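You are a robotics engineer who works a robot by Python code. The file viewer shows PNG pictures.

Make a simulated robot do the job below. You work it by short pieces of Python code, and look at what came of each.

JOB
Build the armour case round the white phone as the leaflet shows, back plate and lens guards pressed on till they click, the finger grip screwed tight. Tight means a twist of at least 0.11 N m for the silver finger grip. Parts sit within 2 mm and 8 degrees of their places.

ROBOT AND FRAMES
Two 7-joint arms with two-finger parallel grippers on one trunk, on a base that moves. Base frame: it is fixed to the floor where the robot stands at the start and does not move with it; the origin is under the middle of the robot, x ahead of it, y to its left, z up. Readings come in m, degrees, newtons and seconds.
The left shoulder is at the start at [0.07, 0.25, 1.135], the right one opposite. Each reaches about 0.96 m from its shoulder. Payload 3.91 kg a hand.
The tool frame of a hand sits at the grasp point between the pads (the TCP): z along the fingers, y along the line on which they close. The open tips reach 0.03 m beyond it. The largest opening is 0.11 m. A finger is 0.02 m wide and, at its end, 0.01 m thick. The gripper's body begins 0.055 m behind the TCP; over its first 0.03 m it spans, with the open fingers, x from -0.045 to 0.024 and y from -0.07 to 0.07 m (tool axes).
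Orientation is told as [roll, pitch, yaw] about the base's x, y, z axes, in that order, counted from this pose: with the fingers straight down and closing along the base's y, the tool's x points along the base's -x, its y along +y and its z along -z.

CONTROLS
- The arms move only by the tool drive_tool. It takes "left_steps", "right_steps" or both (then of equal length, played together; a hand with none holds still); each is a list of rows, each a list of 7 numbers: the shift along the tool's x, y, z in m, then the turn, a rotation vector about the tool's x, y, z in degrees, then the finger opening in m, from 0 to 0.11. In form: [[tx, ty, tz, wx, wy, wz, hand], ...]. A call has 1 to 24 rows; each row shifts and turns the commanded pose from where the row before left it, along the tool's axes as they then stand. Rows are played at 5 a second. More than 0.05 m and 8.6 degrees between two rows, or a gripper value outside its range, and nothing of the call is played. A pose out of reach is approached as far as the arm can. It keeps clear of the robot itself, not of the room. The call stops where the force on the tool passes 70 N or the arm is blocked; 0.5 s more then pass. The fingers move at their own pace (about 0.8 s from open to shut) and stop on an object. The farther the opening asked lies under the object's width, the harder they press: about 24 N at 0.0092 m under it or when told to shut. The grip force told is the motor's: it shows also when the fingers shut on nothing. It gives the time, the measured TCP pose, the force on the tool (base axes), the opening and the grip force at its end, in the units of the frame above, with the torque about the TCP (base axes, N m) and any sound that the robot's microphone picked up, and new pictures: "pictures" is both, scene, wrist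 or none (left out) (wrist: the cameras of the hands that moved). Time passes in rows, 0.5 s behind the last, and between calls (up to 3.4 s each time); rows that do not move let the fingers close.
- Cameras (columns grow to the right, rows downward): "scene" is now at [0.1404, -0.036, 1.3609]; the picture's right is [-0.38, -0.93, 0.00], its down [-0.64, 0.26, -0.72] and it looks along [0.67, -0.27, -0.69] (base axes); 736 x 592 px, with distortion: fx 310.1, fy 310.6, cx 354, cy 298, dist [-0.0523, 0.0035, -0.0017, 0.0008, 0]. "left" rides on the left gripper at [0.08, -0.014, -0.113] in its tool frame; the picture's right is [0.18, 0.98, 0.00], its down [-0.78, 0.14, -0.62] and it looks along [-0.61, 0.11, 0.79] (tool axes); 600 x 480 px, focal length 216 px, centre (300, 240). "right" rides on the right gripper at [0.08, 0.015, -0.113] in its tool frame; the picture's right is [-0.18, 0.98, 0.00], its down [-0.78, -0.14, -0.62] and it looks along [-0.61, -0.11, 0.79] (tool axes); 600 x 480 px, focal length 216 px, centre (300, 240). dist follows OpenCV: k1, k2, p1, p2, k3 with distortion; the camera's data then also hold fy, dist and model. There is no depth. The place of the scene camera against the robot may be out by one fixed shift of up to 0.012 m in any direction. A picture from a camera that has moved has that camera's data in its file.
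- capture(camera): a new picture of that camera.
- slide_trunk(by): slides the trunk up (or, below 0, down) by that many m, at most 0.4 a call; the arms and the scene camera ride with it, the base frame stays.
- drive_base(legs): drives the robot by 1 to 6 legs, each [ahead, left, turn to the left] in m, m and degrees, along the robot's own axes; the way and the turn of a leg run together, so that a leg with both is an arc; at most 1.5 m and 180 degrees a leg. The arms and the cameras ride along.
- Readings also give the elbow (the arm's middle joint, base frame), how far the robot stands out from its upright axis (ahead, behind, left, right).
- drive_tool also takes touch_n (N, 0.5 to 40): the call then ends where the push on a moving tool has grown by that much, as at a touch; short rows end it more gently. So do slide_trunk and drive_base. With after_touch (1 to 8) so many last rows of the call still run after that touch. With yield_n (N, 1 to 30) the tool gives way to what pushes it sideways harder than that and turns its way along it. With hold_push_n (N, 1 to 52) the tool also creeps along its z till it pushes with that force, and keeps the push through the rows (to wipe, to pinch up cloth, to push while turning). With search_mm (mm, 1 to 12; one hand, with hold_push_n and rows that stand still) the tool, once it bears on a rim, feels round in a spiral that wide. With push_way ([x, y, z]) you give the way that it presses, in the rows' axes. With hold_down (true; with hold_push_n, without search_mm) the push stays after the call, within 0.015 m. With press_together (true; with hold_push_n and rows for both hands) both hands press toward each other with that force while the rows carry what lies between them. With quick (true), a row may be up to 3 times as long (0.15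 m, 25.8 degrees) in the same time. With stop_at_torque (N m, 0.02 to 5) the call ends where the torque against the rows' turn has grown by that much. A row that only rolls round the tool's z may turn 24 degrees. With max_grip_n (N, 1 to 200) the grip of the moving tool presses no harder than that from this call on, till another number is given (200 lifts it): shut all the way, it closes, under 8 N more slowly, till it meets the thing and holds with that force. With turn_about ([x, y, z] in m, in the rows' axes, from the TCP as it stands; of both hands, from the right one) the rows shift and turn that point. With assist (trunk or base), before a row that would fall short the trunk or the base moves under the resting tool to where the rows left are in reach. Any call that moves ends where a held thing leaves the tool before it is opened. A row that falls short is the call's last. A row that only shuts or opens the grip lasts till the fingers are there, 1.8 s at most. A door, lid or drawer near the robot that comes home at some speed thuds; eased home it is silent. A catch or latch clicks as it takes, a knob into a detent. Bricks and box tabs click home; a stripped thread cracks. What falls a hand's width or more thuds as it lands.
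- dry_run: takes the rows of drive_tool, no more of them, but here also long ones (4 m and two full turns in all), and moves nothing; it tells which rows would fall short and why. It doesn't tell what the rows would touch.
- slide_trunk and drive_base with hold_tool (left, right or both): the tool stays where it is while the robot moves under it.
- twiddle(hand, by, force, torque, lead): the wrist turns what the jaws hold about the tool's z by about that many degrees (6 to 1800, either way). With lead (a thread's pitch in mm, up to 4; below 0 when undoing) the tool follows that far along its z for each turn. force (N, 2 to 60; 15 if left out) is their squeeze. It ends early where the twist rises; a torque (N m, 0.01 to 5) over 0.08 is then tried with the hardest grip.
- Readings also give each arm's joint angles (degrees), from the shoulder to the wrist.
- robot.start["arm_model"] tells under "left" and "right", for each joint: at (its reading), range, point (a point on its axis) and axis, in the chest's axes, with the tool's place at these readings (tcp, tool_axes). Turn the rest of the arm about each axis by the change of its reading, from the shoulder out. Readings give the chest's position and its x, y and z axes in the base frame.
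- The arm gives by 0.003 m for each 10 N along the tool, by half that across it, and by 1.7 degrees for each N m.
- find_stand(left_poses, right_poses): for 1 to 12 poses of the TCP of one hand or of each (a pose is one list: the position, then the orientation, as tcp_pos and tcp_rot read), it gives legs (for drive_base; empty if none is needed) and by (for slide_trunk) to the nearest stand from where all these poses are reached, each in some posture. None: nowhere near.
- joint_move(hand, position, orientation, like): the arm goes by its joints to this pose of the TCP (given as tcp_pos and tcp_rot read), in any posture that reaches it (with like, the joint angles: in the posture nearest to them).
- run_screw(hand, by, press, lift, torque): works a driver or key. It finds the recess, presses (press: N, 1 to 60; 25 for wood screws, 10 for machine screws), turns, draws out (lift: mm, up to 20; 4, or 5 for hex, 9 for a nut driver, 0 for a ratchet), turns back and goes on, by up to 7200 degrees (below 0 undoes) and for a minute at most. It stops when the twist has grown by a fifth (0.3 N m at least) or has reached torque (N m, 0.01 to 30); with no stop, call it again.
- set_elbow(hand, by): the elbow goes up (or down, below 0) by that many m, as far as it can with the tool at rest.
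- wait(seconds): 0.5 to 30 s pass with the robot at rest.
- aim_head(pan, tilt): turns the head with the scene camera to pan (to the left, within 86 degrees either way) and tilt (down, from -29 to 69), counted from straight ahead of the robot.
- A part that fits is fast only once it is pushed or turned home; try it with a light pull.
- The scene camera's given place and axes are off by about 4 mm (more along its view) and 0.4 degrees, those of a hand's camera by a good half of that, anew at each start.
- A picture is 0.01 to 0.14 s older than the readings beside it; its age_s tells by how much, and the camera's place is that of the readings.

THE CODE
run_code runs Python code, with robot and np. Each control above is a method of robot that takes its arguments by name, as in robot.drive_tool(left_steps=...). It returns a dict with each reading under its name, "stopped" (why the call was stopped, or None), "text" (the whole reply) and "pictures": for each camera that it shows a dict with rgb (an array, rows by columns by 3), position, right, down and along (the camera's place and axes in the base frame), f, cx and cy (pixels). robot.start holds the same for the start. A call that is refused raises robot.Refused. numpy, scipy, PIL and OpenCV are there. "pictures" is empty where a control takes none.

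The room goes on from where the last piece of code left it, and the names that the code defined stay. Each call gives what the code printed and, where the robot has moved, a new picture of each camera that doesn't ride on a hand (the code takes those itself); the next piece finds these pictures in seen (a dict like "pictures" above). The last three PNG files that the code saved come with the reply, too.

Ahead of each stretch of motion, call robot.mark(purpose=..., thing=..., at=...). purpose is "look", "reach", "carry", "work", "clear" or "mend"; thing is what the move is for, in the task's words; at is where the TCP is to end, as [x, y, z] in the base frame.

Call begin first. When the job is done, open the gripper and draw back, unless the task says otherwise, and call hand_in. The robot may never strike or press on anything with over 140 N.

Request:
begin()

```text
The code runs in /workdir/runs/start0.
time_s: 0.0
left_tcp_pos: [0.5763, 0.0618, 1.1744]
left_tcp_rot: [0.2, 0.2, 0.2]
left_ft_force: [-0.1, 0.2, 0.6]
left_moment: [-0.01, 0.02, -0.04]
left_finger_gap: 0.1101
left_grasp_force: 0.1
left_joint angles: [99.8, 20.6, -68.2, 88.1, 99.0, -115.2, 71.4]
left_elbow: [0.4446, 0.3719, 1.2078]
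right_tcp_pos: [0.4427, -0.3153, 1.131]
right_tcp_rot: [0.0, 0.1, 0.0]
right_ft_force: [-1.6, -0.1, -0.5]
right_moment: [0.03, 0.02, -0.01]
right_finger_gap: 0.1103
right_grasp_force: 0.0
right_joint angles: [94.6, 63.2, -63.0, 120.4, -71.3, 115.2, -118.1]
right_elbow: [0.2661, -0.5996, 1.1577]
trunk travel left (down, up): [-0.57, 0.37]
robot x, y, heading: [0.0011, 0.0022, 0.1]
stands out: [0.625, 0.29, 0.453, 0.681]
chest position: [0.0043, -0.0012, 1.1334]
chest axes: [[1.0, 0.0, -0.0038], [0.0, 1.0, 0.0011], [0.0038, -0.0011, 1.0]]
head pan, tilt: [-22.0, 43.7]
at 0 s; pictures: scene
```

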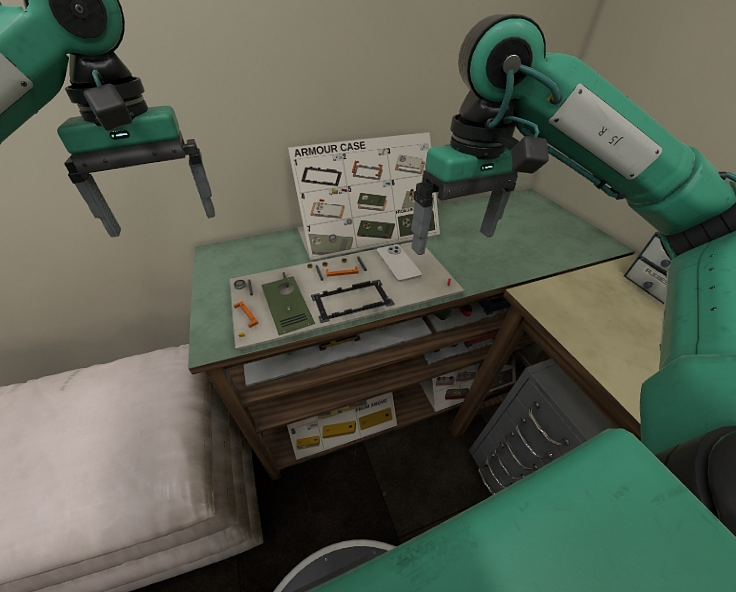

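```python
import cv2, os, json
from PIL import Image
print(robot.start.keys())
print(robot.start['arm_model'])
r=robot.capture(camera='scene')
p=r['pictures']['scene']
print({k:v for k,v in p.items() if k!='rgb'})
def save(p,name,box=None,s=1):
    im=Image.fromarray(p['rgb'] if isinstance(p,dict) else p)
    if box: im=im.crop(box)
    if s!=1: im=im.resize((int(im.width*s),int(im.height*s)),Image.LANCZOS)
    im.save(name)
save(p,'a.png',(270,120,460,270),6)
save(p,'b.png',(210,230,480,360),5)
P0=p
l=robot.capture(camera='left')['pictures']['left']; rr=robot.capture(camera='right')['pictures']['right']
save(np.hstack([l['rgb'],rr['rgb']]),'c.png')
print({k:v for k,v in l.items() if k!='rgb'})
print(os.getcwd(), os.listdir('.'))
```

```text
dict_keys(['stopped', 'text', 'time_s', 'left_tcp_pos', 'left_tcp_rot', 'left_ft_force', 'left_moment', 'left_finger_gap', 'left_grasp_force', 'left_joint angles', 'left_elbow', 'right_tcp_pos', 'right_tcp_rot', 'right_ft_force', 'right_moment', 'right_finger_gap', 'right_grasp_force', 'right_joint angles', 'right_elbow', 'trunk travel left (down, up)', 'robot x, y, heading', 'stands out', 'chest position', 'chest axes', 'head pan, tilt', 'pictures', 'arm_model'])
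{'left': {'at': [99.75, 20.55, -68.16, 88.07, 99.02, -115.24, 71.36], 'range': [[-66.0, 170.0], [-23.0, 147.0], [-147.0, 147.0], [2.0, 144.0], [-164.0, 164.0], [-115.0, 115.0], [-172.0, 172.0]], 'point': [[0.0657, 0.1756, 0.0004], [0.0657, 0.2512, 0.0003], [0.1763, 0.2934, 0.0197], [0.4397, 0.3743, 0.0735], [0.492, 0.2805, 0.1272], [0.5643, 0.0651, 0.2352], [0.5646, 0.065, 0.1802]], 'axis': [[0.0, -1.0, 0.0011], [-0.1731, 0.001, 0.9849], [-0.9222, -0.3512, -0.1617], [0.2893, -0.3493, -0.8912], [-0.2874, 0.8564, -0.429], [-0.9471, -0.3208, -0.0058], [-0.0064, 0.0009, 1.0]], 'slides': [False, False, False, False, False, False, False], 'tcp': [0.5655, 0.0649, 0.0452], 'tool_axes': [[-1.0, -0.0013, -0.0064], [-0.0013, 1.0, -0.0009], [0.0064, -0.0009, -1.0]]}, 'right': {'at': [94.55, 63.19, -62.99, 120.43, -71.32, 115.19, -118.09], 'range': [[-66.0, 170.0], [-23.0, 147.0], [-147.0, 147.0], [2.0, 144.0], [-164.0, 164.0], [-115.0, 115.0], [-172.0, 172.0]], 'point': [[0.0657, -0.1732, 0.0008], [0.0657, -0.2488, 0.0009], [0.1196, -0.3559, 0.0055], [0.2605, -0.5977, 0.0266], [0.326, -0.5145, 0.0831], [0.4325, -0.3135, 0.1907], [0.4328, -0.3135, 0.1357]], 'axis': [[0.0, -1.0, 0.0011], [0.0832, -0.0011, -0.9965], [0.4494, -0.8925, 0.0385], [-0.4781, -0.2039, 0.8543], [0.4231, 0.7989, 0.4274], [-0.8823, 0.4707, -0.0064], [0.0066, -0.0012, -1.0]], 'slides': [False, False, False, False, False, False, False], 'tcp': [0.4337, -0.3137, 0.0007], 'tool_axes': [[-1.0, -0.0001, -0.0066], [-0.0001, 1.0, -0.0012], [0.0066, -0.0012, -1.0]]}}
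{'position': array([ 0.1404, -0.036 ,  1.3609]), 'right': array([-3.751e-01, -9.270e-01,  4.000e-04]), 'down': array([-0.6428,  0.2597, -0.7207]), 'along': array([ 0.668 , -0.2706, -0.6933]), 'f': 310.1, 'cx': 354.0, 'cy': 298.0, 'fy': 310.6, 'dist': array([-0.0523,  0.0035, -0.0017,  0.0008,  0.    ]), 'model': 'radial', 'age_s': 0.043}
{'position': array([0.4943, 0.0491, 1.2883]), 'right': array([-0.18  ,  0.9837,  0.002 ]), 'down': array([0.7762, 0.1409, 0.6145]), 'along': array([ 0.6042,  0.1122, -0.7888]), 'f': 215.6, 'cx': 300.0, 'cy': 240.0, 'age_s': 0.018}
/workdir/runs/start0 ['now.json', '.link', '.new', 'a.png', '.mark', 'c.png', '.shown', 'printed.txt', 'pics', 'b.png']
at 0 s; pictures: a.png, b.png, c.png
```

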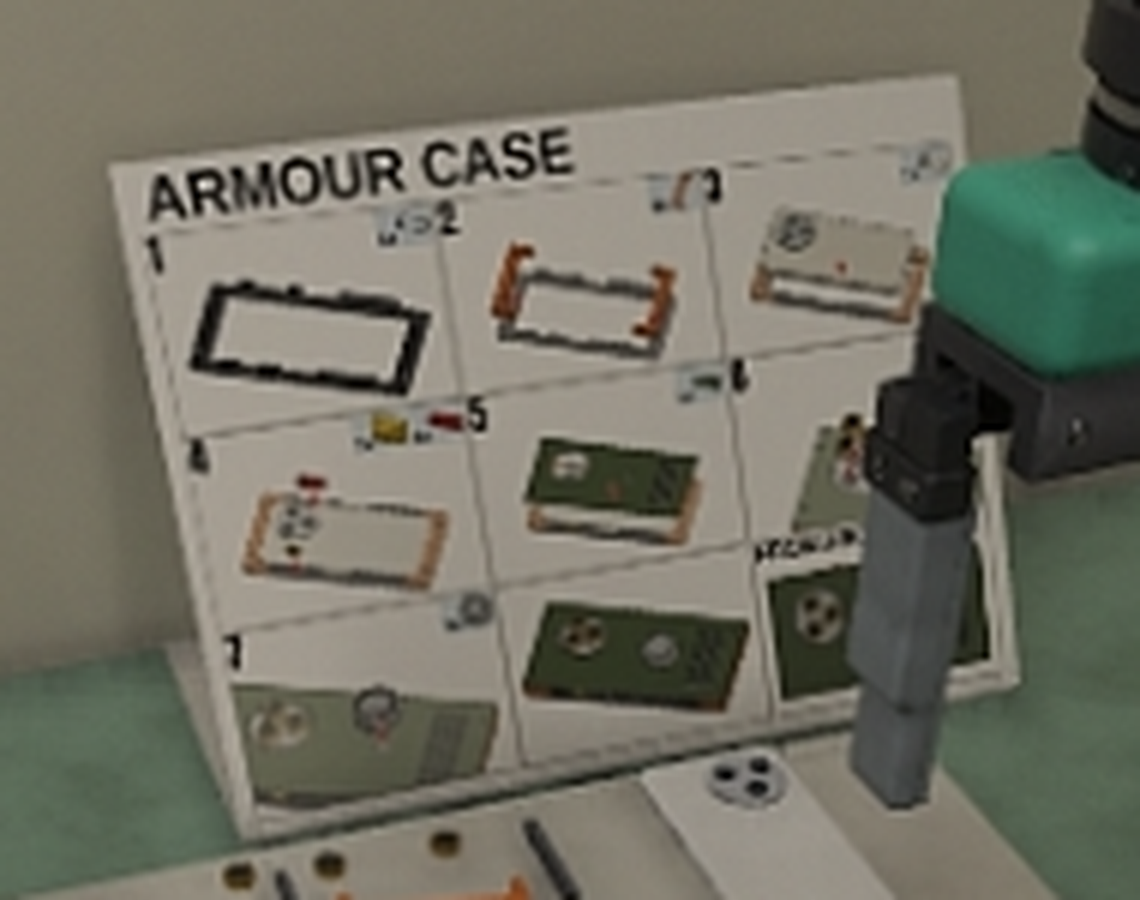

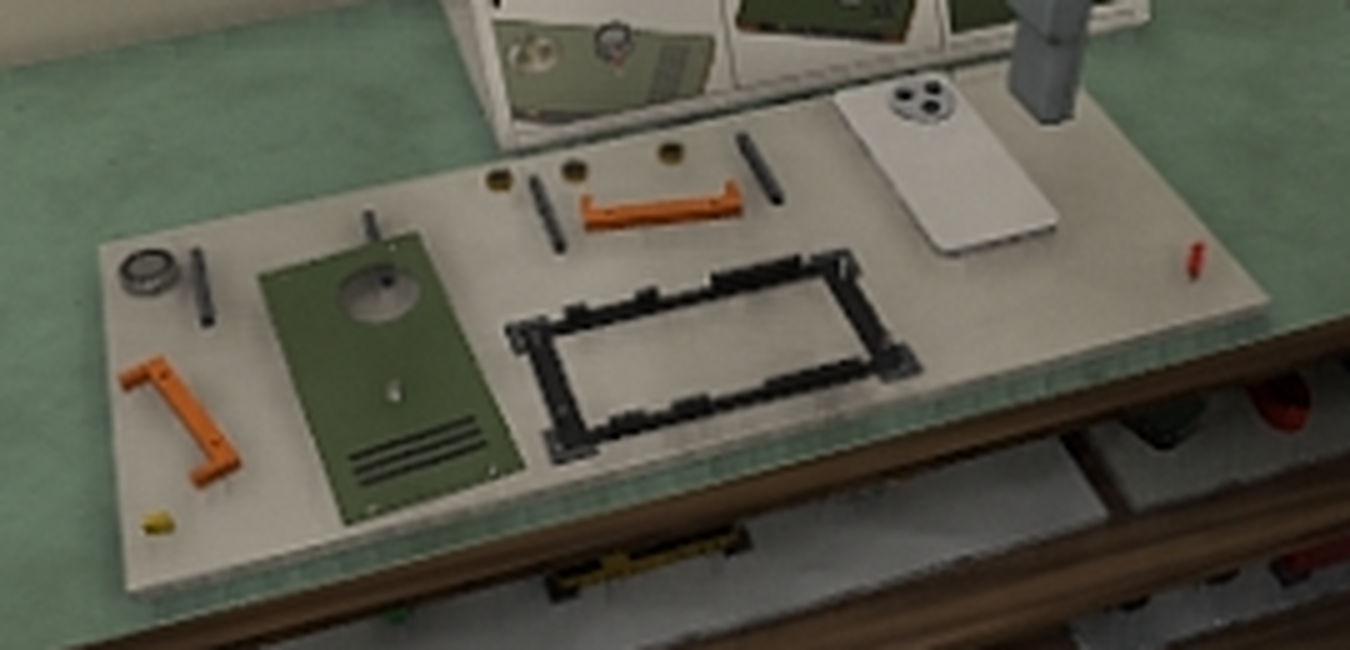

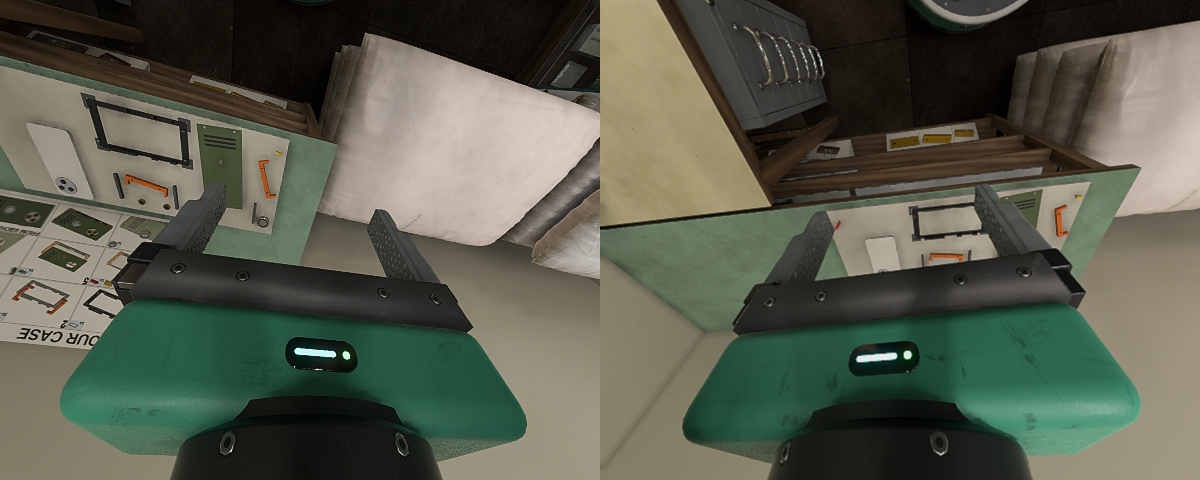

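```python
from scipy.spatial.transform import Rotation as Rot
def ray(p,u,v):
    if 'dist' in p:
        K=np.array([[p['f'],0,p['cx']],[0,p.get('fy',p['f']),p['cy']],[0,0,1]])
        x,y=cv2.undistortPoints(np.array([[[u,v]]],float),K,np.array(p['dist']))[0,0]
    else:
        x=(u-p['cx'])/p['f']; y=(v-p['cy'])/p['f']
    d=np.array(p['along'])+x*np.array(p['right'])+y*np.array(p['down'])
    return np.array(p['position']),d/np.linalg.norm(d)
def onz(p,u,v,z):
    o,d=ray(p,u,v); return o+d*(z-o[2])/d[2]
def proj(p,X):
    X=np.atleast_2d(X)-np.array(p['position'])
    c=np.stack([X@p['right'],X@p['down'],X@p['along']],1)
    if 'dist' in p:
        K=np.array([[p['f'],0,p['cx']],[0,p.get('fy',p['f']),p['cy']],[0,0,1]])
        return cv2.projectPoints(c,np.zeros(3),np.zeros(3),K,np.array(p['dist']))[0][:,0]
    return np.stack([p['cx']+p['f']*c[:,0]/c[:,2],p['cy']+p['f']*c[:,1]/c[:,2]],1)
def tri(obs):
    A=np.zeros((3,3));b=np.zeros(3)
    for p,u,v in obs:
        o,d=ray(p,u,v);M=np.eye(3)-np.outer(d,d);A+=M;b+=M@o
    X=np.linalg.solve(A,b)
    return X,[np.round(proj(p,X)[0]-[u,v],1) for p,u,v in obs]
L0,R0=l,rr
save(L0,'a.png',(0,60,320,360),4)
save(R0,'b.png',(200,150,540,300),4)
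print(tri([(P0,241.5,334.5),(L0,279,153),(R0,478,197)]))
print(tri([(P0,235.5,348),(L0,290,139),(R0,490,182)]))
print(tri([(P0,189,368),(L0,336,144),(R0,541,167)]))
print(tri([(P0,239.5,284.5),(L0,263,221)]))
print(tri([(P0,394,250),(L0,66,186)]))
```

```text
(array([0.63239515, 0.03055553, 0.83173783]), [array([0.7, 0.9]), array([-0.5,  1.1]), array([ 1.2, -0.1])])
(array([0.60381817, 0.04834936, 0.82657682]), [array([0.7, 0.9]), array([-0.7,  1.4]), array([ 1.5, -0.3])])
(array([0.59636749, 0.14603621, 0.81587424]), [array([1.8, 0.5]), array([0.8, 0.4]), array([1. , 0.6])])
(array([0.79247635, 0.01301544, 0.84439719]), [array([ 0.1, -0.1]), array([ 0.1, -0. ])])
(array([ 0.78004987, -0.41876963,  0.8427906 ]), [array([-0.1,  0.2]), array([-0.3,  0.1])])
at 0 s; pictures: a.png, b.png
```

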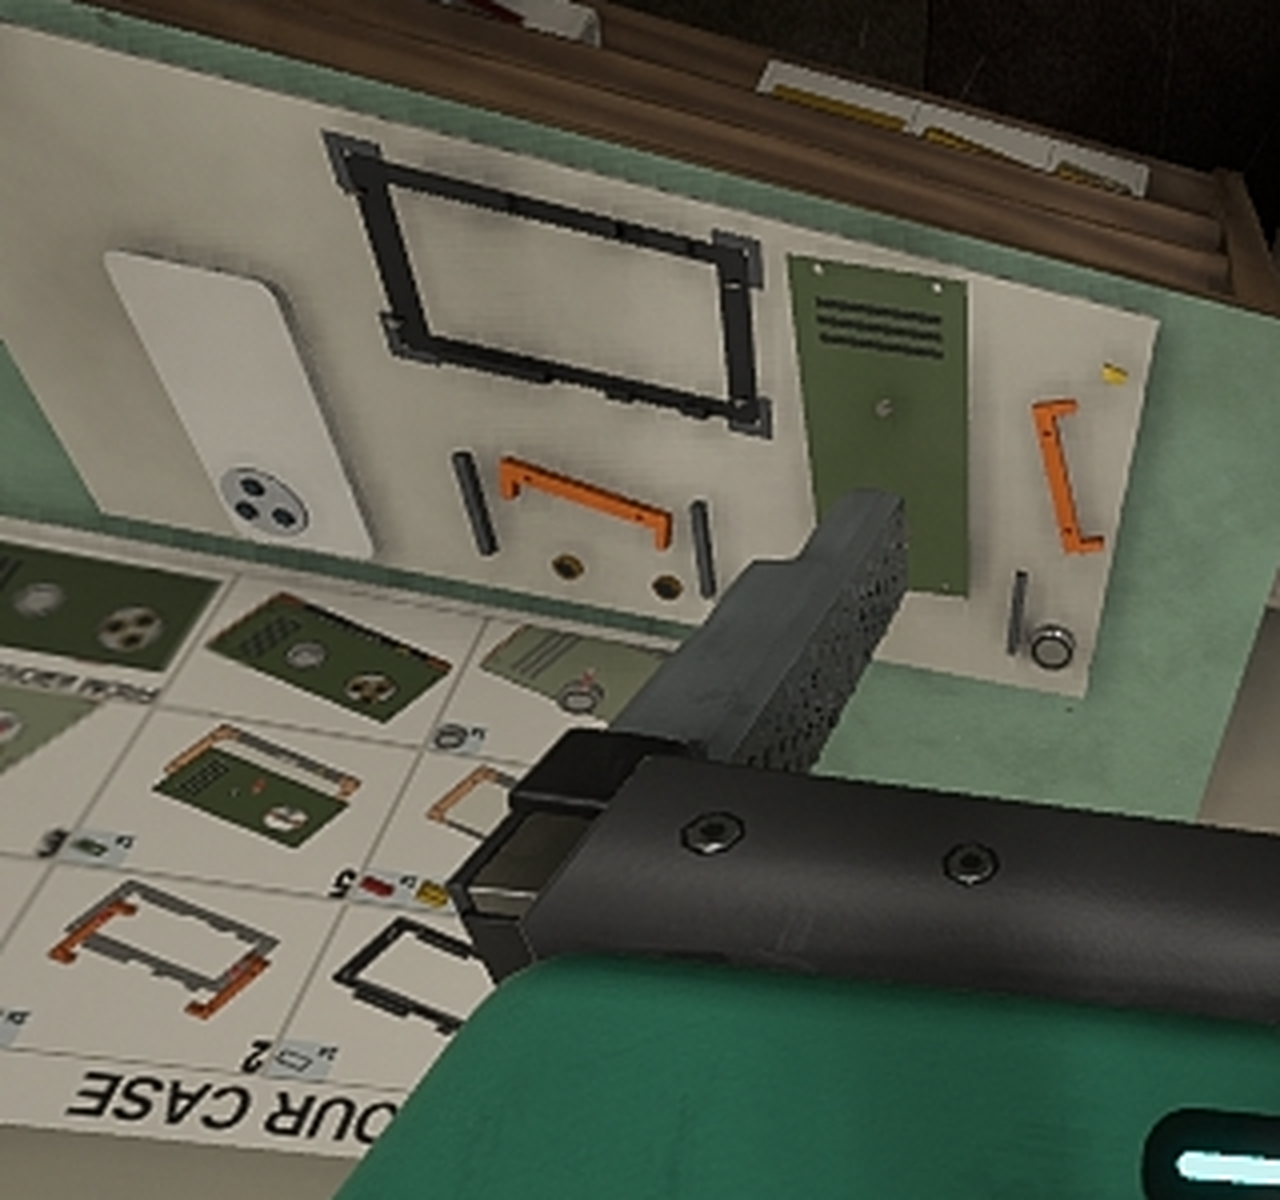

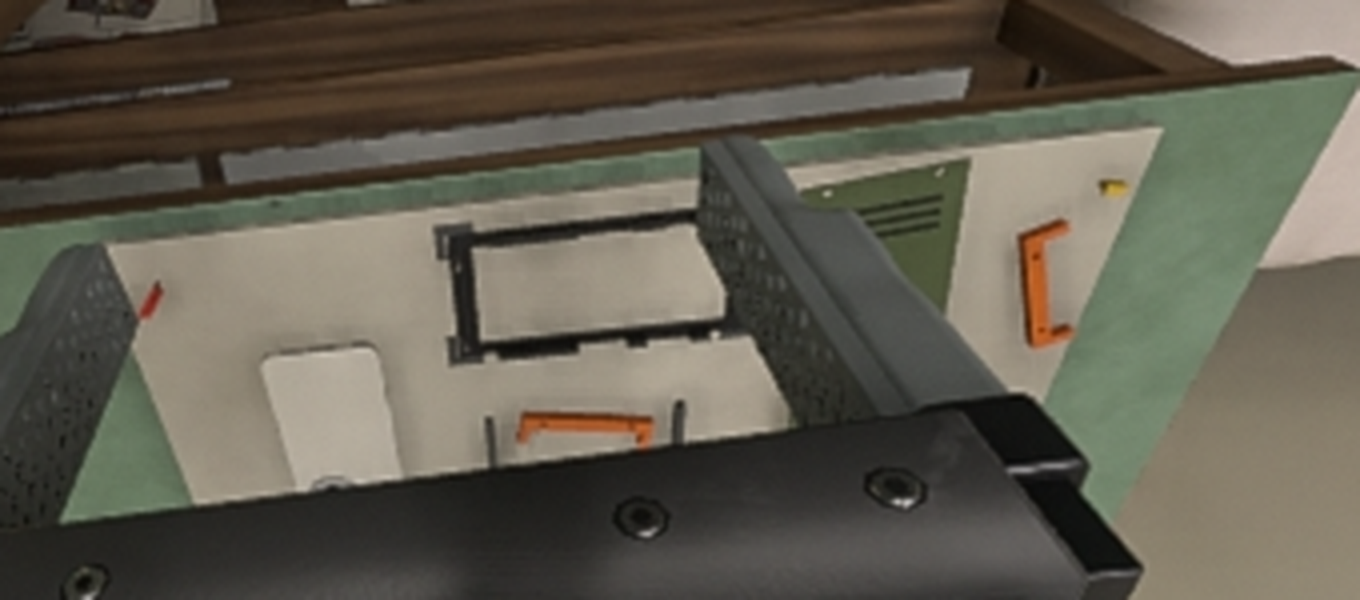

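```python
def ortho(p,z,x0,x1,y0,y1,res=0.001,grid=0.05,interp=cv2.INTER_CUBIC):
    # picture up = +x, picture left = +y
    xs=np.arange(x1,x0,-res); ys=np.arange(y1,y0,-res)
    Y,X=np.meshgrid(ys,xs)
    pts=np.stack([X.ravel(),Y.ravel(),np.full(X.size,z)],1)
    uv=proj(p,pts).astype(np.float32)
    bad=((pts-p['position'])@p['along'])<0.01
    uv[bad]=-100
    im=cv2.remap(p['rgb'],uv[:,0].reshape(X.shape),uv[:,1].reshape(X.shape),interp)
    im=np.ascontiguousarray(im)
    if grid:
        for gx in np.arange(np.ceil(x0/grid)*grid,x1,grid):
            r_=int(round((x1-gx)/res)); cv2.line(im,(0,r_),(12,r_),(255,0,0),1); cv2.putText(im,'%.3f'%gx,(14,r_+4),0,0.4,(255,0,0),1)
            for gy in np.arange(np.ceil(y0/grid)*grid,y1,grid):
                c_=int(round((y1-gy)/res)); cv2.circle(im,(c_,r_),1,(0,255,255),-1)
        for gy in np.arange(np.ceil(y0/grid)*grid,y1,grid):
            c_=int(round((y1-gy)/res)); cv2.line(im,(c_,0),(c_,12),(255,0,0),1); cv2.putText(im,'%.3f'%gy,(c_-22,24),0,0.4,(255,0,0),1)
    return im
save(ortho(P0,0.828,0.55,0.95,-0.6,0.15,0.0006),'a.png')
save(ortho(P0,0.82,0.0,1.2,-1.3,0.5,0.002,0.2),'b.png')
save(ortho(P0,0.0,0.0,1.2,-1.0,0.6,0.002,0.2),'c.png')
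```

```text
at 0 s; pictures: a.png, b.png, c.png
```

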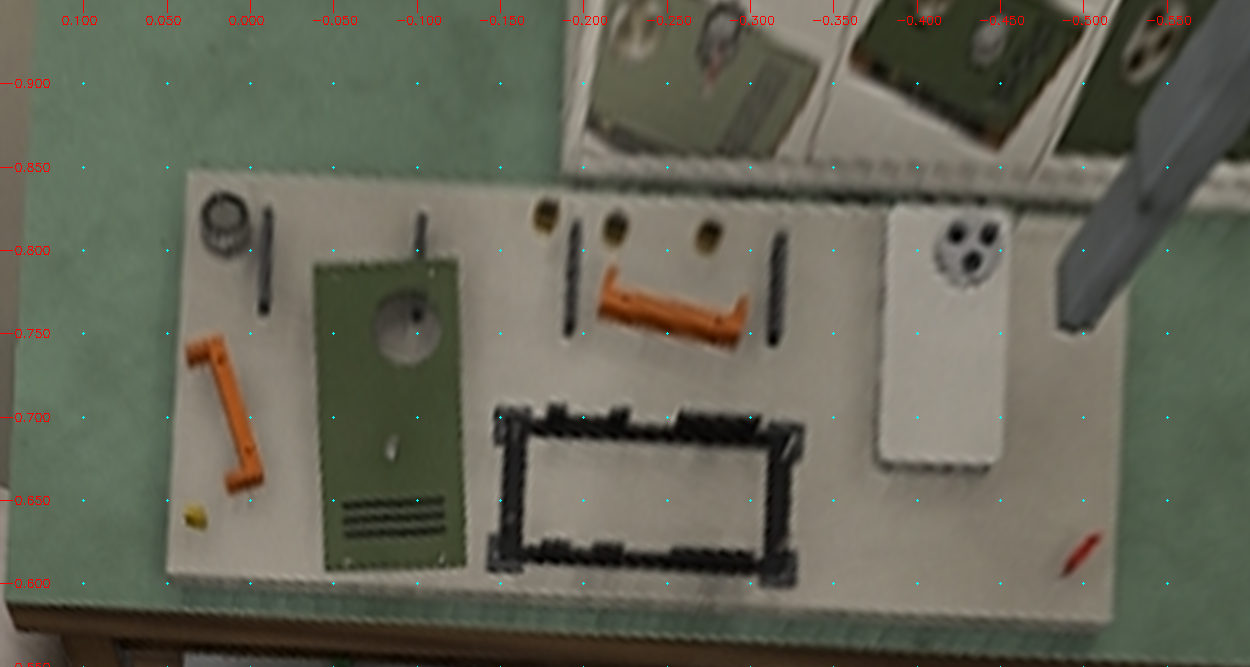

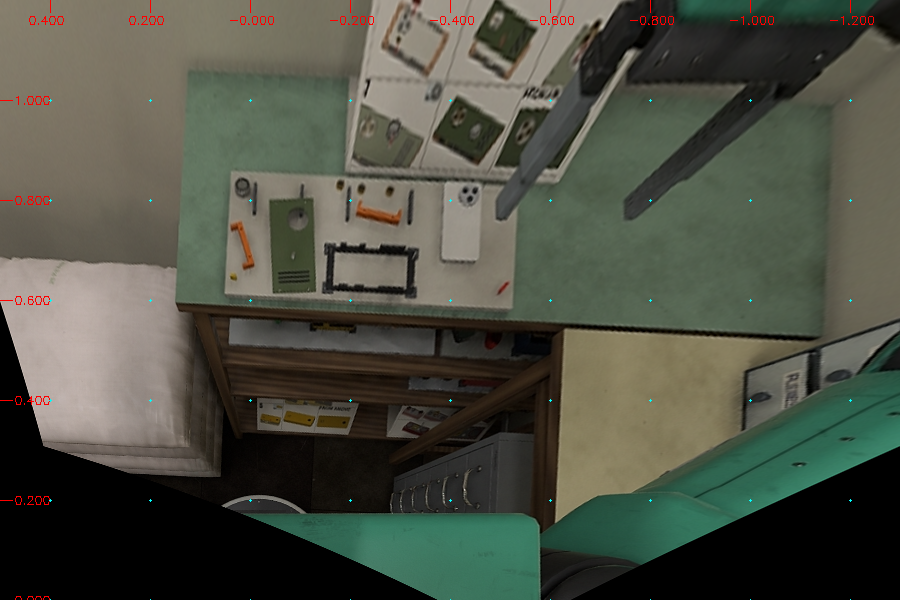

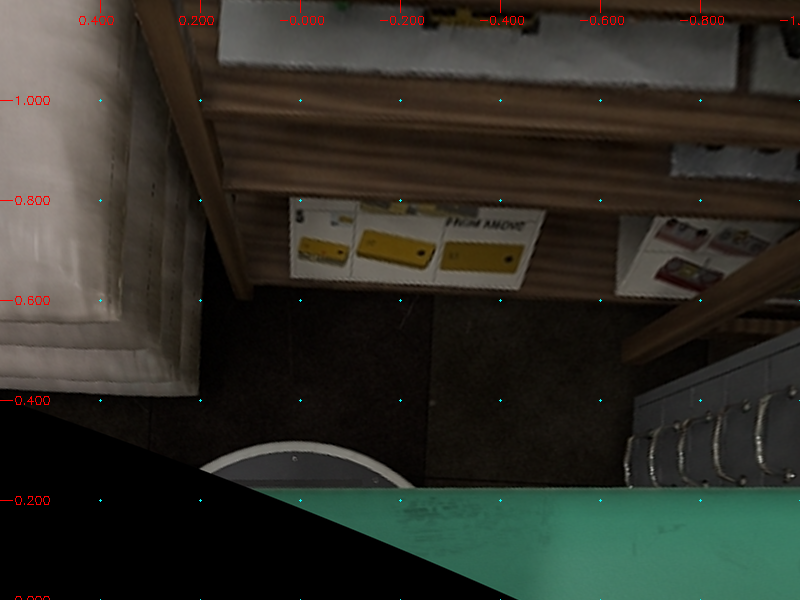

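```python
robot.mark(purpose='reach',thing='stand at the mat with the case parts',at=[0.60,-0.465,1.131])
r=robot.drive_base(legs=[[0.17,-0.15,0]])
print(r['text'])
P1=r['pictures']['scene']
def cap(c): return robot.capture(camera=c)['pictures'][c]
L1=cap('left');R1=cap('right')
save(np.hstack([L1['rgb'][::-1,::-1],R1['rgb'][::-1,::-1]]),'c.png')
```

```text
time_s: 2.1
left_tcp_pos: [0.7428, -0.0888, 1.1742]
left_tcp_rot: [0.3, 0.3, 0.3]
left_ft_force: [-0.5, -0.6, 0.7]
left_moment: [-0.04, -0.02, -0.02]
left_finger_gap: 0.1101
left_grasp_force: 0.2
left_joint angles: [99.8, 20.5, -68.2, 88.0, 99.0, -115.3, 71.3]
left_elbow: [0.6088, 0.2232, 1.208]
right_tcp_pos: [0.6105, -0.4674, 1.131]
right_tcp_rot: [0.3, 0.2, 0.2]
right_ft_force: [-0.5, -1.3, -0.4]
right_moment: [0.0, 0.01, -0.01]
right_finger_gap: 0.1103
right_grasp_force: 0.1
right_joint angles: [94.5, 63.1, -63.0, 120.3, -71.3, 115.2, -118.1]
right_elbow: [0.4321, -0.7536, 1.1594]
trunk travel left (down, up): [-0.57, 0.37]
robot x, y, heading: [0.1664, -0.1517, 0.4]
stands out: [0.626, 0.29, 0.452, 0.681]
chest position: [0.1722, -0.1546, 1.1337]
chest axes: [[1.0, 0.0031, -0.0044], [-0.0031, 1.0, 0.0016], [0.0044, -0.0016, 1.0]]
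head pan, tilt: [-22.0, 43.7]
at 2 s; pictures: scene, c.png
```

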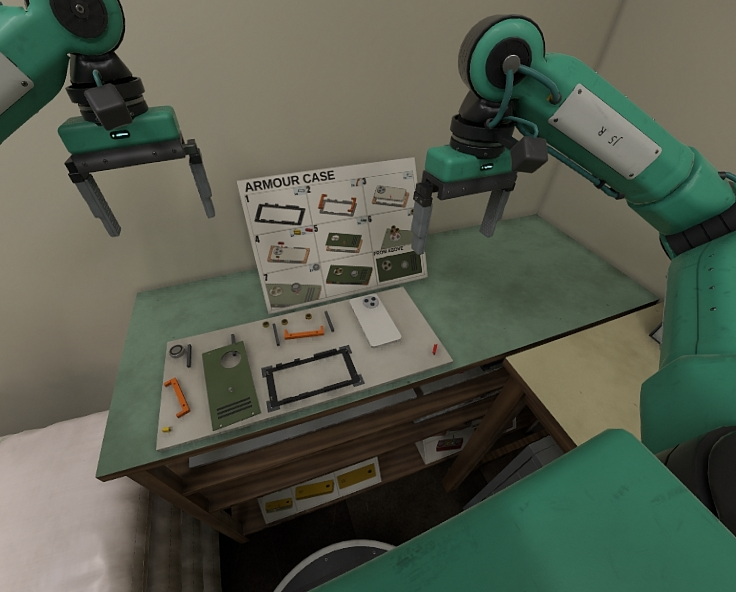

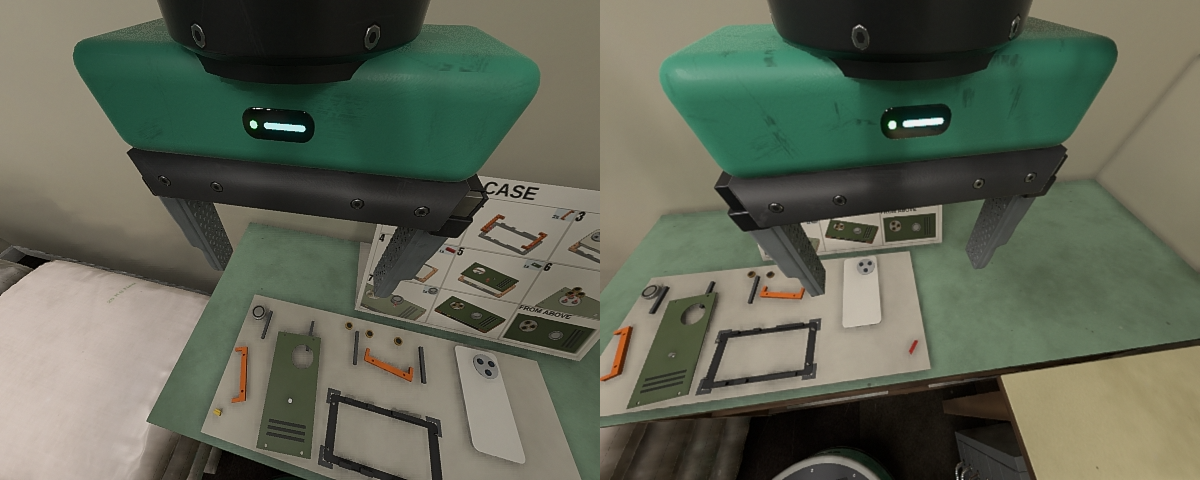

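```python
def capn(c,n=4):
    ps=[cap(c) for _ in range(n)]
    p=dict(ps[-1]); p['rgb']=np.clip(np.mean([q['rgb'].astype(float) for q in ps],0)+0.5,0,255).astype(np.uint8)
    for k in ['position','right','down','along']: p[k]=np.mean([q[k] for q in ps],0)
    return p
P1=capn('scene');L1=capn('left');R1=capn('right')
save(P1,'a.png',(230,150,435,320),6)
save(L1['rgb'][::-1,::-1],'b.png',(350,170,600,370),5)
save(L1['rgb'][::-1,::-1],'c.png',(195,285,600,480),3.5)
print(robot.capture(camera='left')['text'])
```

```text
taken
at 2 s; pictures: a.png, b.png, c.png
```

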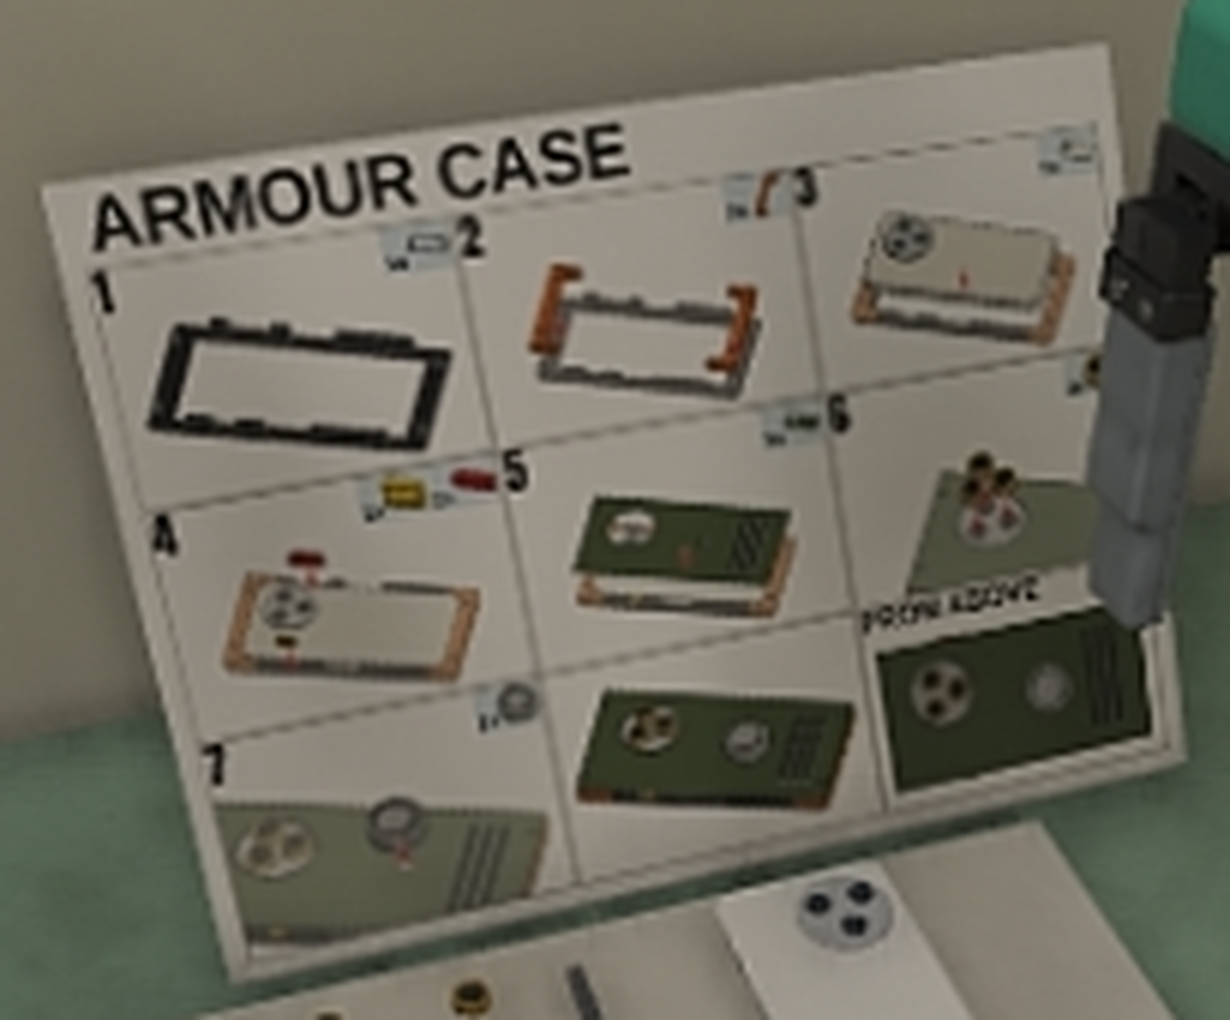

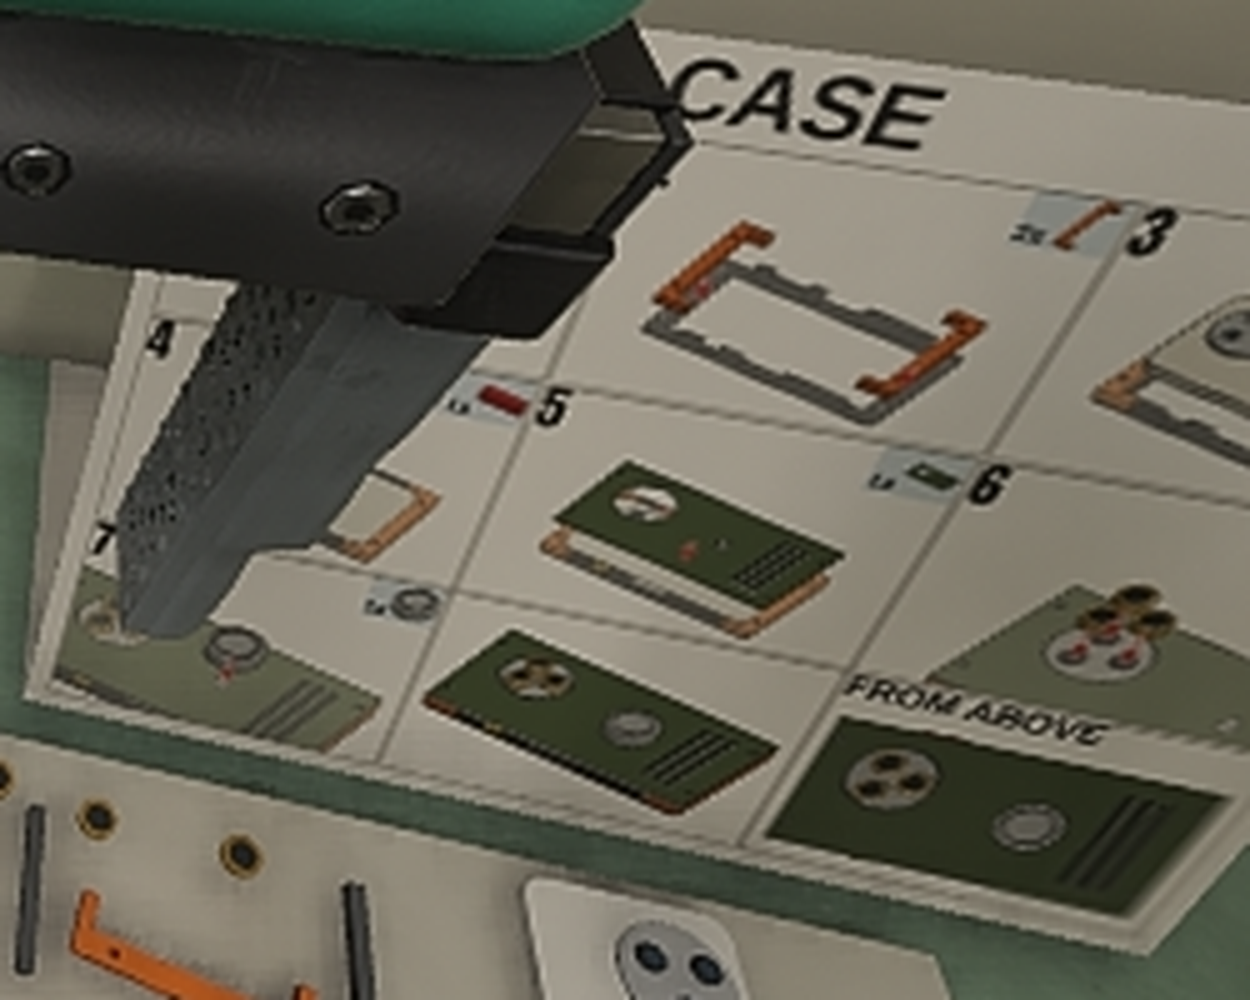

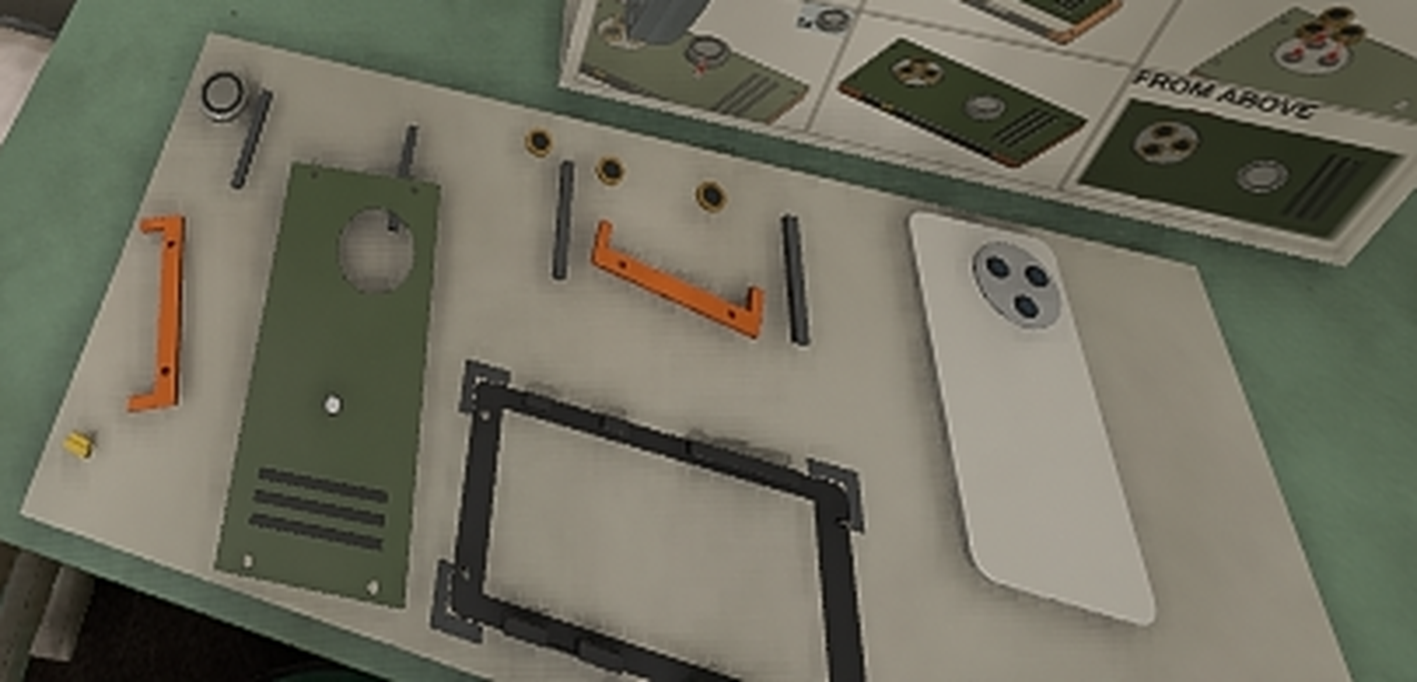

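```python
def fl(u,v): return (599-u,479-v)
def b5(x,y): return fl(350+(x+.5)/5-.5,170+(y+.5)/5-.5)
def c35(x,y): return fl(195+(x+.5)/3.5-.5,285+(y+.5)/3.5-.5)
def a6(x,y): return (230+(x+.5)/6-.5,150+(y+.5)/6-.5)
def a60(x,y): return (270+(x+.5)/6-.5,120+(y+.5)/6-.5)
def l04(x,y): return ((x+.5)/4-.5,60+(y+.5)/4-.5)
def r04(x,y): return (200+(x+.5)/4-.5,150+(y+.5)/4-.5)
print('leaf BL',tri([(P1,*a6(232,982)),(L1,*b5(24,698)),(P0,*a60(243,838))]))
print('leaf BR',tri([(P1,*a6(1186,760)),(L1,*b5(1147,955)),(P0,*a60(1019,686))]))
print('leaf TL',tri([(P1,*a6(41,186)),(P0,*a60(108,165))]))
print('leaf TR',tri([(P1,*a6(1107,43)),(P0,*a60(957,74))]))
print('5',tri([(P1,*a6(515,470)),(L1,*b5(552,408)),(L0,*l04(343,884))]))
print('mat NL',tri([(L1,*c35(20,513)),(L0,*l04(1160,320)),(R0,*r04(1163,127))]))
print('mat FL',tri([(L1,*c35(210,33)),(L0,*l04(1086,697))]))
print('mat FR',tri([(L1,*c35(1197,267)),(L0,*l04(102,512))]))
print('b1 h1',tri([(L1,*c35(165,371)),(L0,*l04(1047,434)),(R0,*r04(1036,257))]))
print('b1 h2',tri([(L1,*c35(171,244)),(L0,*l04(1069,531))]))
print('b2 h1',tri([(L1,*c35(623,265)),(L0,*l04(640,518))]))
print('b2 h2',tri([(L1,*c35(732,314)),(L0,*l04(528,479))]))

AM=robot.start['arm_model']
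R_DOWN=np.diag([-1.,1,-1])
def Rm(rpy): return Rot.from_euler('xyz',rpy,degrees=True).as_matrix()@R_DOWN
def rpy_of(R): return Rot.from_matrix(R@R_DOWN.T).as_euler('xyz',degrees=True)
def fk(h,q,st):
    m=AM[h]; R=np.eye(3); t=np.zeros(3); pts=[]
    for i in range(7):
        a=np.array(m['axis'][i]);a/=np.linalg.norm(a);p=np.array(m['point'][i])
        pts.append(R@p+t)
        Ri=Rot.from_rotvec(a*np.radians(q[i]-m['at'][i])).as_matrix()
        t=R@(p-Ri@p)+t; R=R@Ri
    C=np.array(st['chest axes']).T; c=np.array(st['chest position'])
    return C@(R@np.array(m['tcp'])+t)+c, C@R@np.array(m['tool_axes']).T, np.array(pts)@C.T+c
ST=r
for h in ['left','right']:
    a,b,_=fk(h,r[h+'_joint angles'],r); print(a,rpy_of(b),r[h+'_tcp_pos'],r[h+'_tcp_rot'])
for h,p,s in [('left',L0,robot.start),('left',L1,r),('right',R0,robot.start),('right',R1,r)]:
    R=Rm(s[h+'_tcp_rot']); print(h,np.round(R.T@(p['position']-s[h+'_tcp_pos']),4),np.round(R.T@p['right'],4),np.round(R.T@p['down'],4),np.round(R.T@p['along'],4))
```

```text
leaf BL (array([ 0.84620706, -0.18790182,  0.83024105]), [array([0.4, 0. ]), array([0.8, 0.1]), array([ 0.3, -0.3])])
leaf BR (array([ 0.82514403, -0.60674424,  0.82751712]), [array([-0.2,  0.5]), array([-0.4,  0.3]), array([ 0.1, -0.2])])
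leaf TL (array([ 1.00293505, -0.19539783,  1.08663482]), [array([ 0. , -0.1]), array([0., 0.])])
leaf TR (array([ 0.99032412, -0.62375991,  1.08321076]), [array([-0., -0.]), array([0., 0.])])
5 (array([ 0.92353945, -0.33933411,  0.97862201]), [array([-0.,  1.]), array([0.1, 0.4]), array([-1. ,  0.7])])
mat NL (array([0.60338348, 0.04823123, 0.82410445]), [array([0. , 0.3]), array([-0.3,  0.2]), array([ 0.3, -0.4])])
mat FL (array([0.84521092, 0.03493188, 0.82051383]), [array([0.2, 0.3]), array([-0.2, -0.2])])
mat FR (array([ 0.80952889, -0.52639418,  0.82847988]), [array([0.4, 0.2]), array([-0.4, -0.1])])
b1 h1 (array([ 0.6667393 , -0.0018696 ,  0.83382882]), [array([-0.3,  0.3]), array([-0.1, -0.1]), array([ 0.3, -0.1])])
b1 h2 (array([0.72038466, 0.01452576, 0.83381171]), [array([0.1, 0.1]), array([-0.1, -0.1])])
b2 h1 (array([ 0.75424103, -0.22345419,  0.83565376]), [array([0.4, 0.5]), array([-0.4, -0.3])])
b2 h2 (array([ 0.74128554, -0.27772361,  0.83616413]), [array([0.2, 0.2]), array([-0.2, -0.1])])
[ 0.73784934 -0.08809284  1.17673645] [ 0.12870653 -0.12431369  0.2199231 ] [0.7428, -0.0888, 1.1742] [0.3, 0.3, 0.3]
[ 0.60744483 -0.46668979  1.13184889] [ 0.07302563 -0.01994048  0.17970815] [0.6105, -0.4674, 1.131] [0.3, 0.2, 0.2]
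left [ 0.0824 -0.012  -0.1137] [0.1766 0.9843 0.0021] [-0.7745  0.1403 -0.6167] [-0.6073  0.1073  0.7871]
left [ 0.0803 -0.0148 -0.1135] [0.1761 0.9843 0.0018] [-0.7746  0.1396 -0.6168] [-0.6074  0.1072  0.7871]
right [ 0.0807  0.0126 -0.112 ] [-0.1787  0.9839 -0.0019] [-0.7751 -0.1419 -0.6157] [-0.6061 -0.1085  0.7879]
right [ 0.0792  0.0141 -0.1122] [-0.1793  0.9838  0.0034] [-0.7744 -0.1391 -0.6172] [-0.6068 -0.1133  0.7868]
at 2 s; pictures: none, as the robot has not moved
```

```python
from scipy.spatial.transform import Slerp
from scipy.optimize import least_squares
CMD={h:dict(p=np.array(ST[h+'_tcp_pos']),R=Rm(ST[h+'_tcp_rot']),g=0.11) for h in ['left','right']}
LOG=[]
def dense(h,wps,blend=0.03):
    # wps: list of (pos, rpy or None, gap or None); corners are rounded
    P=[CMD[h]['p']];Rs=[CMD[h]['R']];G=[CMD[h]['g']]
    for w in wps:
        P.append(np.array(w[0],float) if w[0] is not None else P[-1])
        Rs.append(Rs[-1] if len(w)<2 or w[1] is None else (np.array(w[1]) if np.ndim(w[1])==2 else Rm(w[1])))
        G.append(G[-1] if len(w)<3 or w[2] is None else w[2])
    P=np.array(P)
    d=[max(np.linalg.norm(P[i+1]-P[i]),np.degrees(Rot.from_matrix(Rs[i].T@Rs[i+1]).magnitude())*0.05/8.6*0.85,1e-5) for i in range(len(P)-1)]
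    s=np.r_[0,np.cumsum(d)]
    sl=Slerp(s,Rot.from_matrix(np.array(Rs)))
    def lin(t): return np.array([np.interp(t,s,P[:,k]) for k in range(3)])
    def f(t):
        t=min(max(t,0),s[-1]); p=lin(t)
        for i in range(1,len(s)-1):
            b=min(blend,d[i-1]/2,d[i]/2)
            if abs(t-s[i])<b:
                u=(t-s[i]+b)/(2*b); p=(1-u)**2*lin(s[i]-b)+2*u*(1-u)*P[i]+u*u*lin(s[i]+b)
        return p,sl(t).as_matrix(),float(np.interp(t,s,G))
    return f,s[-1]
def prof(n):
    if n<=2: v=np.ones(n)
    else:
        k=np.arange(n); v=np.minimum(1,np.minimum((k+1)/2.5,(n-k)/3.0))
    return np.cumsum(v)/v.sum()
def mkrows(h,poses):
    p,R=CMD[h]['p'],CMD[h]['R'];rows=[]
    for q,Q,g in poses:
        rows.append([float(x) for x in np.r_[R.T@(q-p),np.degrees(Rot.from_matrix(R.T@Q).as_rotvec()),min(0.11,max(0,g))]]);p,R=q,Q
    return rows
def plan(left=None,right=None,step=0.04,blend=0.03,hold=0,n=None):
    F={h:dense(h,w,blend) for h,w in [('left',left),('right',right)] if w}
    Lm=max(v[1] for v in F.values())
    if n is None:
        n=1
        while np.max(np.diff(np.r_[0,prof(n)]))*Lm>step: n+=1
    out={}
    for h,(f,L_) in F.items():
        ps=[f(t*L_) for t in prof(n)]; ps+= [ps[-1]]*hold
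        out[h]=ps
    return out
def show(r,hs=('left','right')):
    print('t',r['time_s'],'stopped:',r['stopped'])
    for h in hs:
        print(h,r[h+'_tcp_pos'],r[h+'_tcp_rot'],'F',r[h+'_ft_force'],'M',r[h+'_moment'],'gap',r[h+'_finger_gap'],'grip',r[h+'_grasp_force'],'| cmd',np.round(CMD[h]['p'],4))
    known=('time_s','left_','right_','trunk travel','robot x','stands out','chest','head pan')
    for ln in r['text'].split('\n'):
        if not ln.startswith(known) or 'mean' in ln: print('  >',ln)
def go(left=None,right=None,step=0.04,blend=0.03,hold=0,n=None,dry=False,quiet=False,**kw):
    global ST
    pl=plan(left,right,step,blend,hold,n)
    N=len(next(iter(pl.values())))
    if dry:
        k=int(np.ceil(N/24))
        rr=robot.dry_run(**{h+'_steps':mkrows(h,ps[::-1][::k][::-1]) for h,ps in pl.items()}); print(N,rr['text']); return rr
    for i in range(0,N,24):
        rr=robot.drive_tool(**{h+'_steps':mkrows(h,ps[i:i+24]) for h,ps in pl.items()},**kw)
        ST=rr
        for h,ps in pl.items():
            q,Q,g=ps[i:i+24][-1]; CMD[h]=dict(p=q,R=Q,g=g)
        if rr['stopped']: break
    LOG.append((rr['time_s'],{h:dict(CMD[h]) for h in CMD},{k:v for k,v in rr.items() if k!='pictures'}))
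    if not quiet: show(rr,list(pl))
    return rr
go(left=[([0.693,0.012,0.93],[0,0,-73],0.105)],right=[([0.66,-0.29,0.97],[0,0,-8],0.105)],dry=True)
for h in ['left','right']:
  for pos,yaw in [([0.655,-0.317,0.87],-92),([0.655,-0.317,0.87],88),([0.66,-0.16,0.87],-92),([0.66,-0.16,0.87],88),([0.81,0.015,0.86],0),([0.75,-0.415,0.86],0)]:
    print(h,pos,yaw,end=' : '); go(**{h:[(pos,[0,0,yaw],0.1)]},dry=True)
```

```text
11 every row is in reach
left [0.655, -0.317, 0.87] -92 : 14 every row is in reach
left [0.655, -0.317, 0.87] 88 : 13 every row is in reach
left [0.66, -0.16, 0.87] -92 : 14 every row is in reach
left [0.66, -0.16, 0.87] 88 : 13 every row is in reach
left [0.81, 0.015, 0.86] 0 : 11 every row is in reach
left [0.75, -0.415, 0.86] 0 : 14 every row is in reach
right [0.655, -0.317, 0.87] -92 : 14 every row is in reach
right [0.655, -0.317, 0.87] 88 : 13 right hand would fall short: row 10, 11, 12, 13 (row 10: joint 7 at its end (1 is at the shoulder); short by 0.026 m and 8.0 degrees; another posture of the arm reaches the last pose; with assist the robot looks for a place from which the rows are in reach)
right [0.66, -0.16, 0.87] -92 : 14 every row is in reach
right [0.66, -0.16, 0.87] 88 : 13 right hand would fall short: row 11, 12, 13 (row 11: joint 7 at its end (1 is at the shoulder); short by 0.009 m and 2.0 degrees; another posture of the arm reaches the last pose; with assist the robot looks for a place from which the rows are in reach)
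right [0.81, 0.015, 0.86] 0 : 17 right hand would fall short: row 10, 11, 12, 13, 14, 15, 16, 17 (row 10: the arm would meet the other arm; short by 0.03 m and 0.0 degrees; another posture of the arm reaches the last pose; with assist the robot looks for a place from which the rows are in reach)
right [0.75, -0.415, 0.86] 0 : 10 every row is in reach
at 2 s; pictures: scene
```

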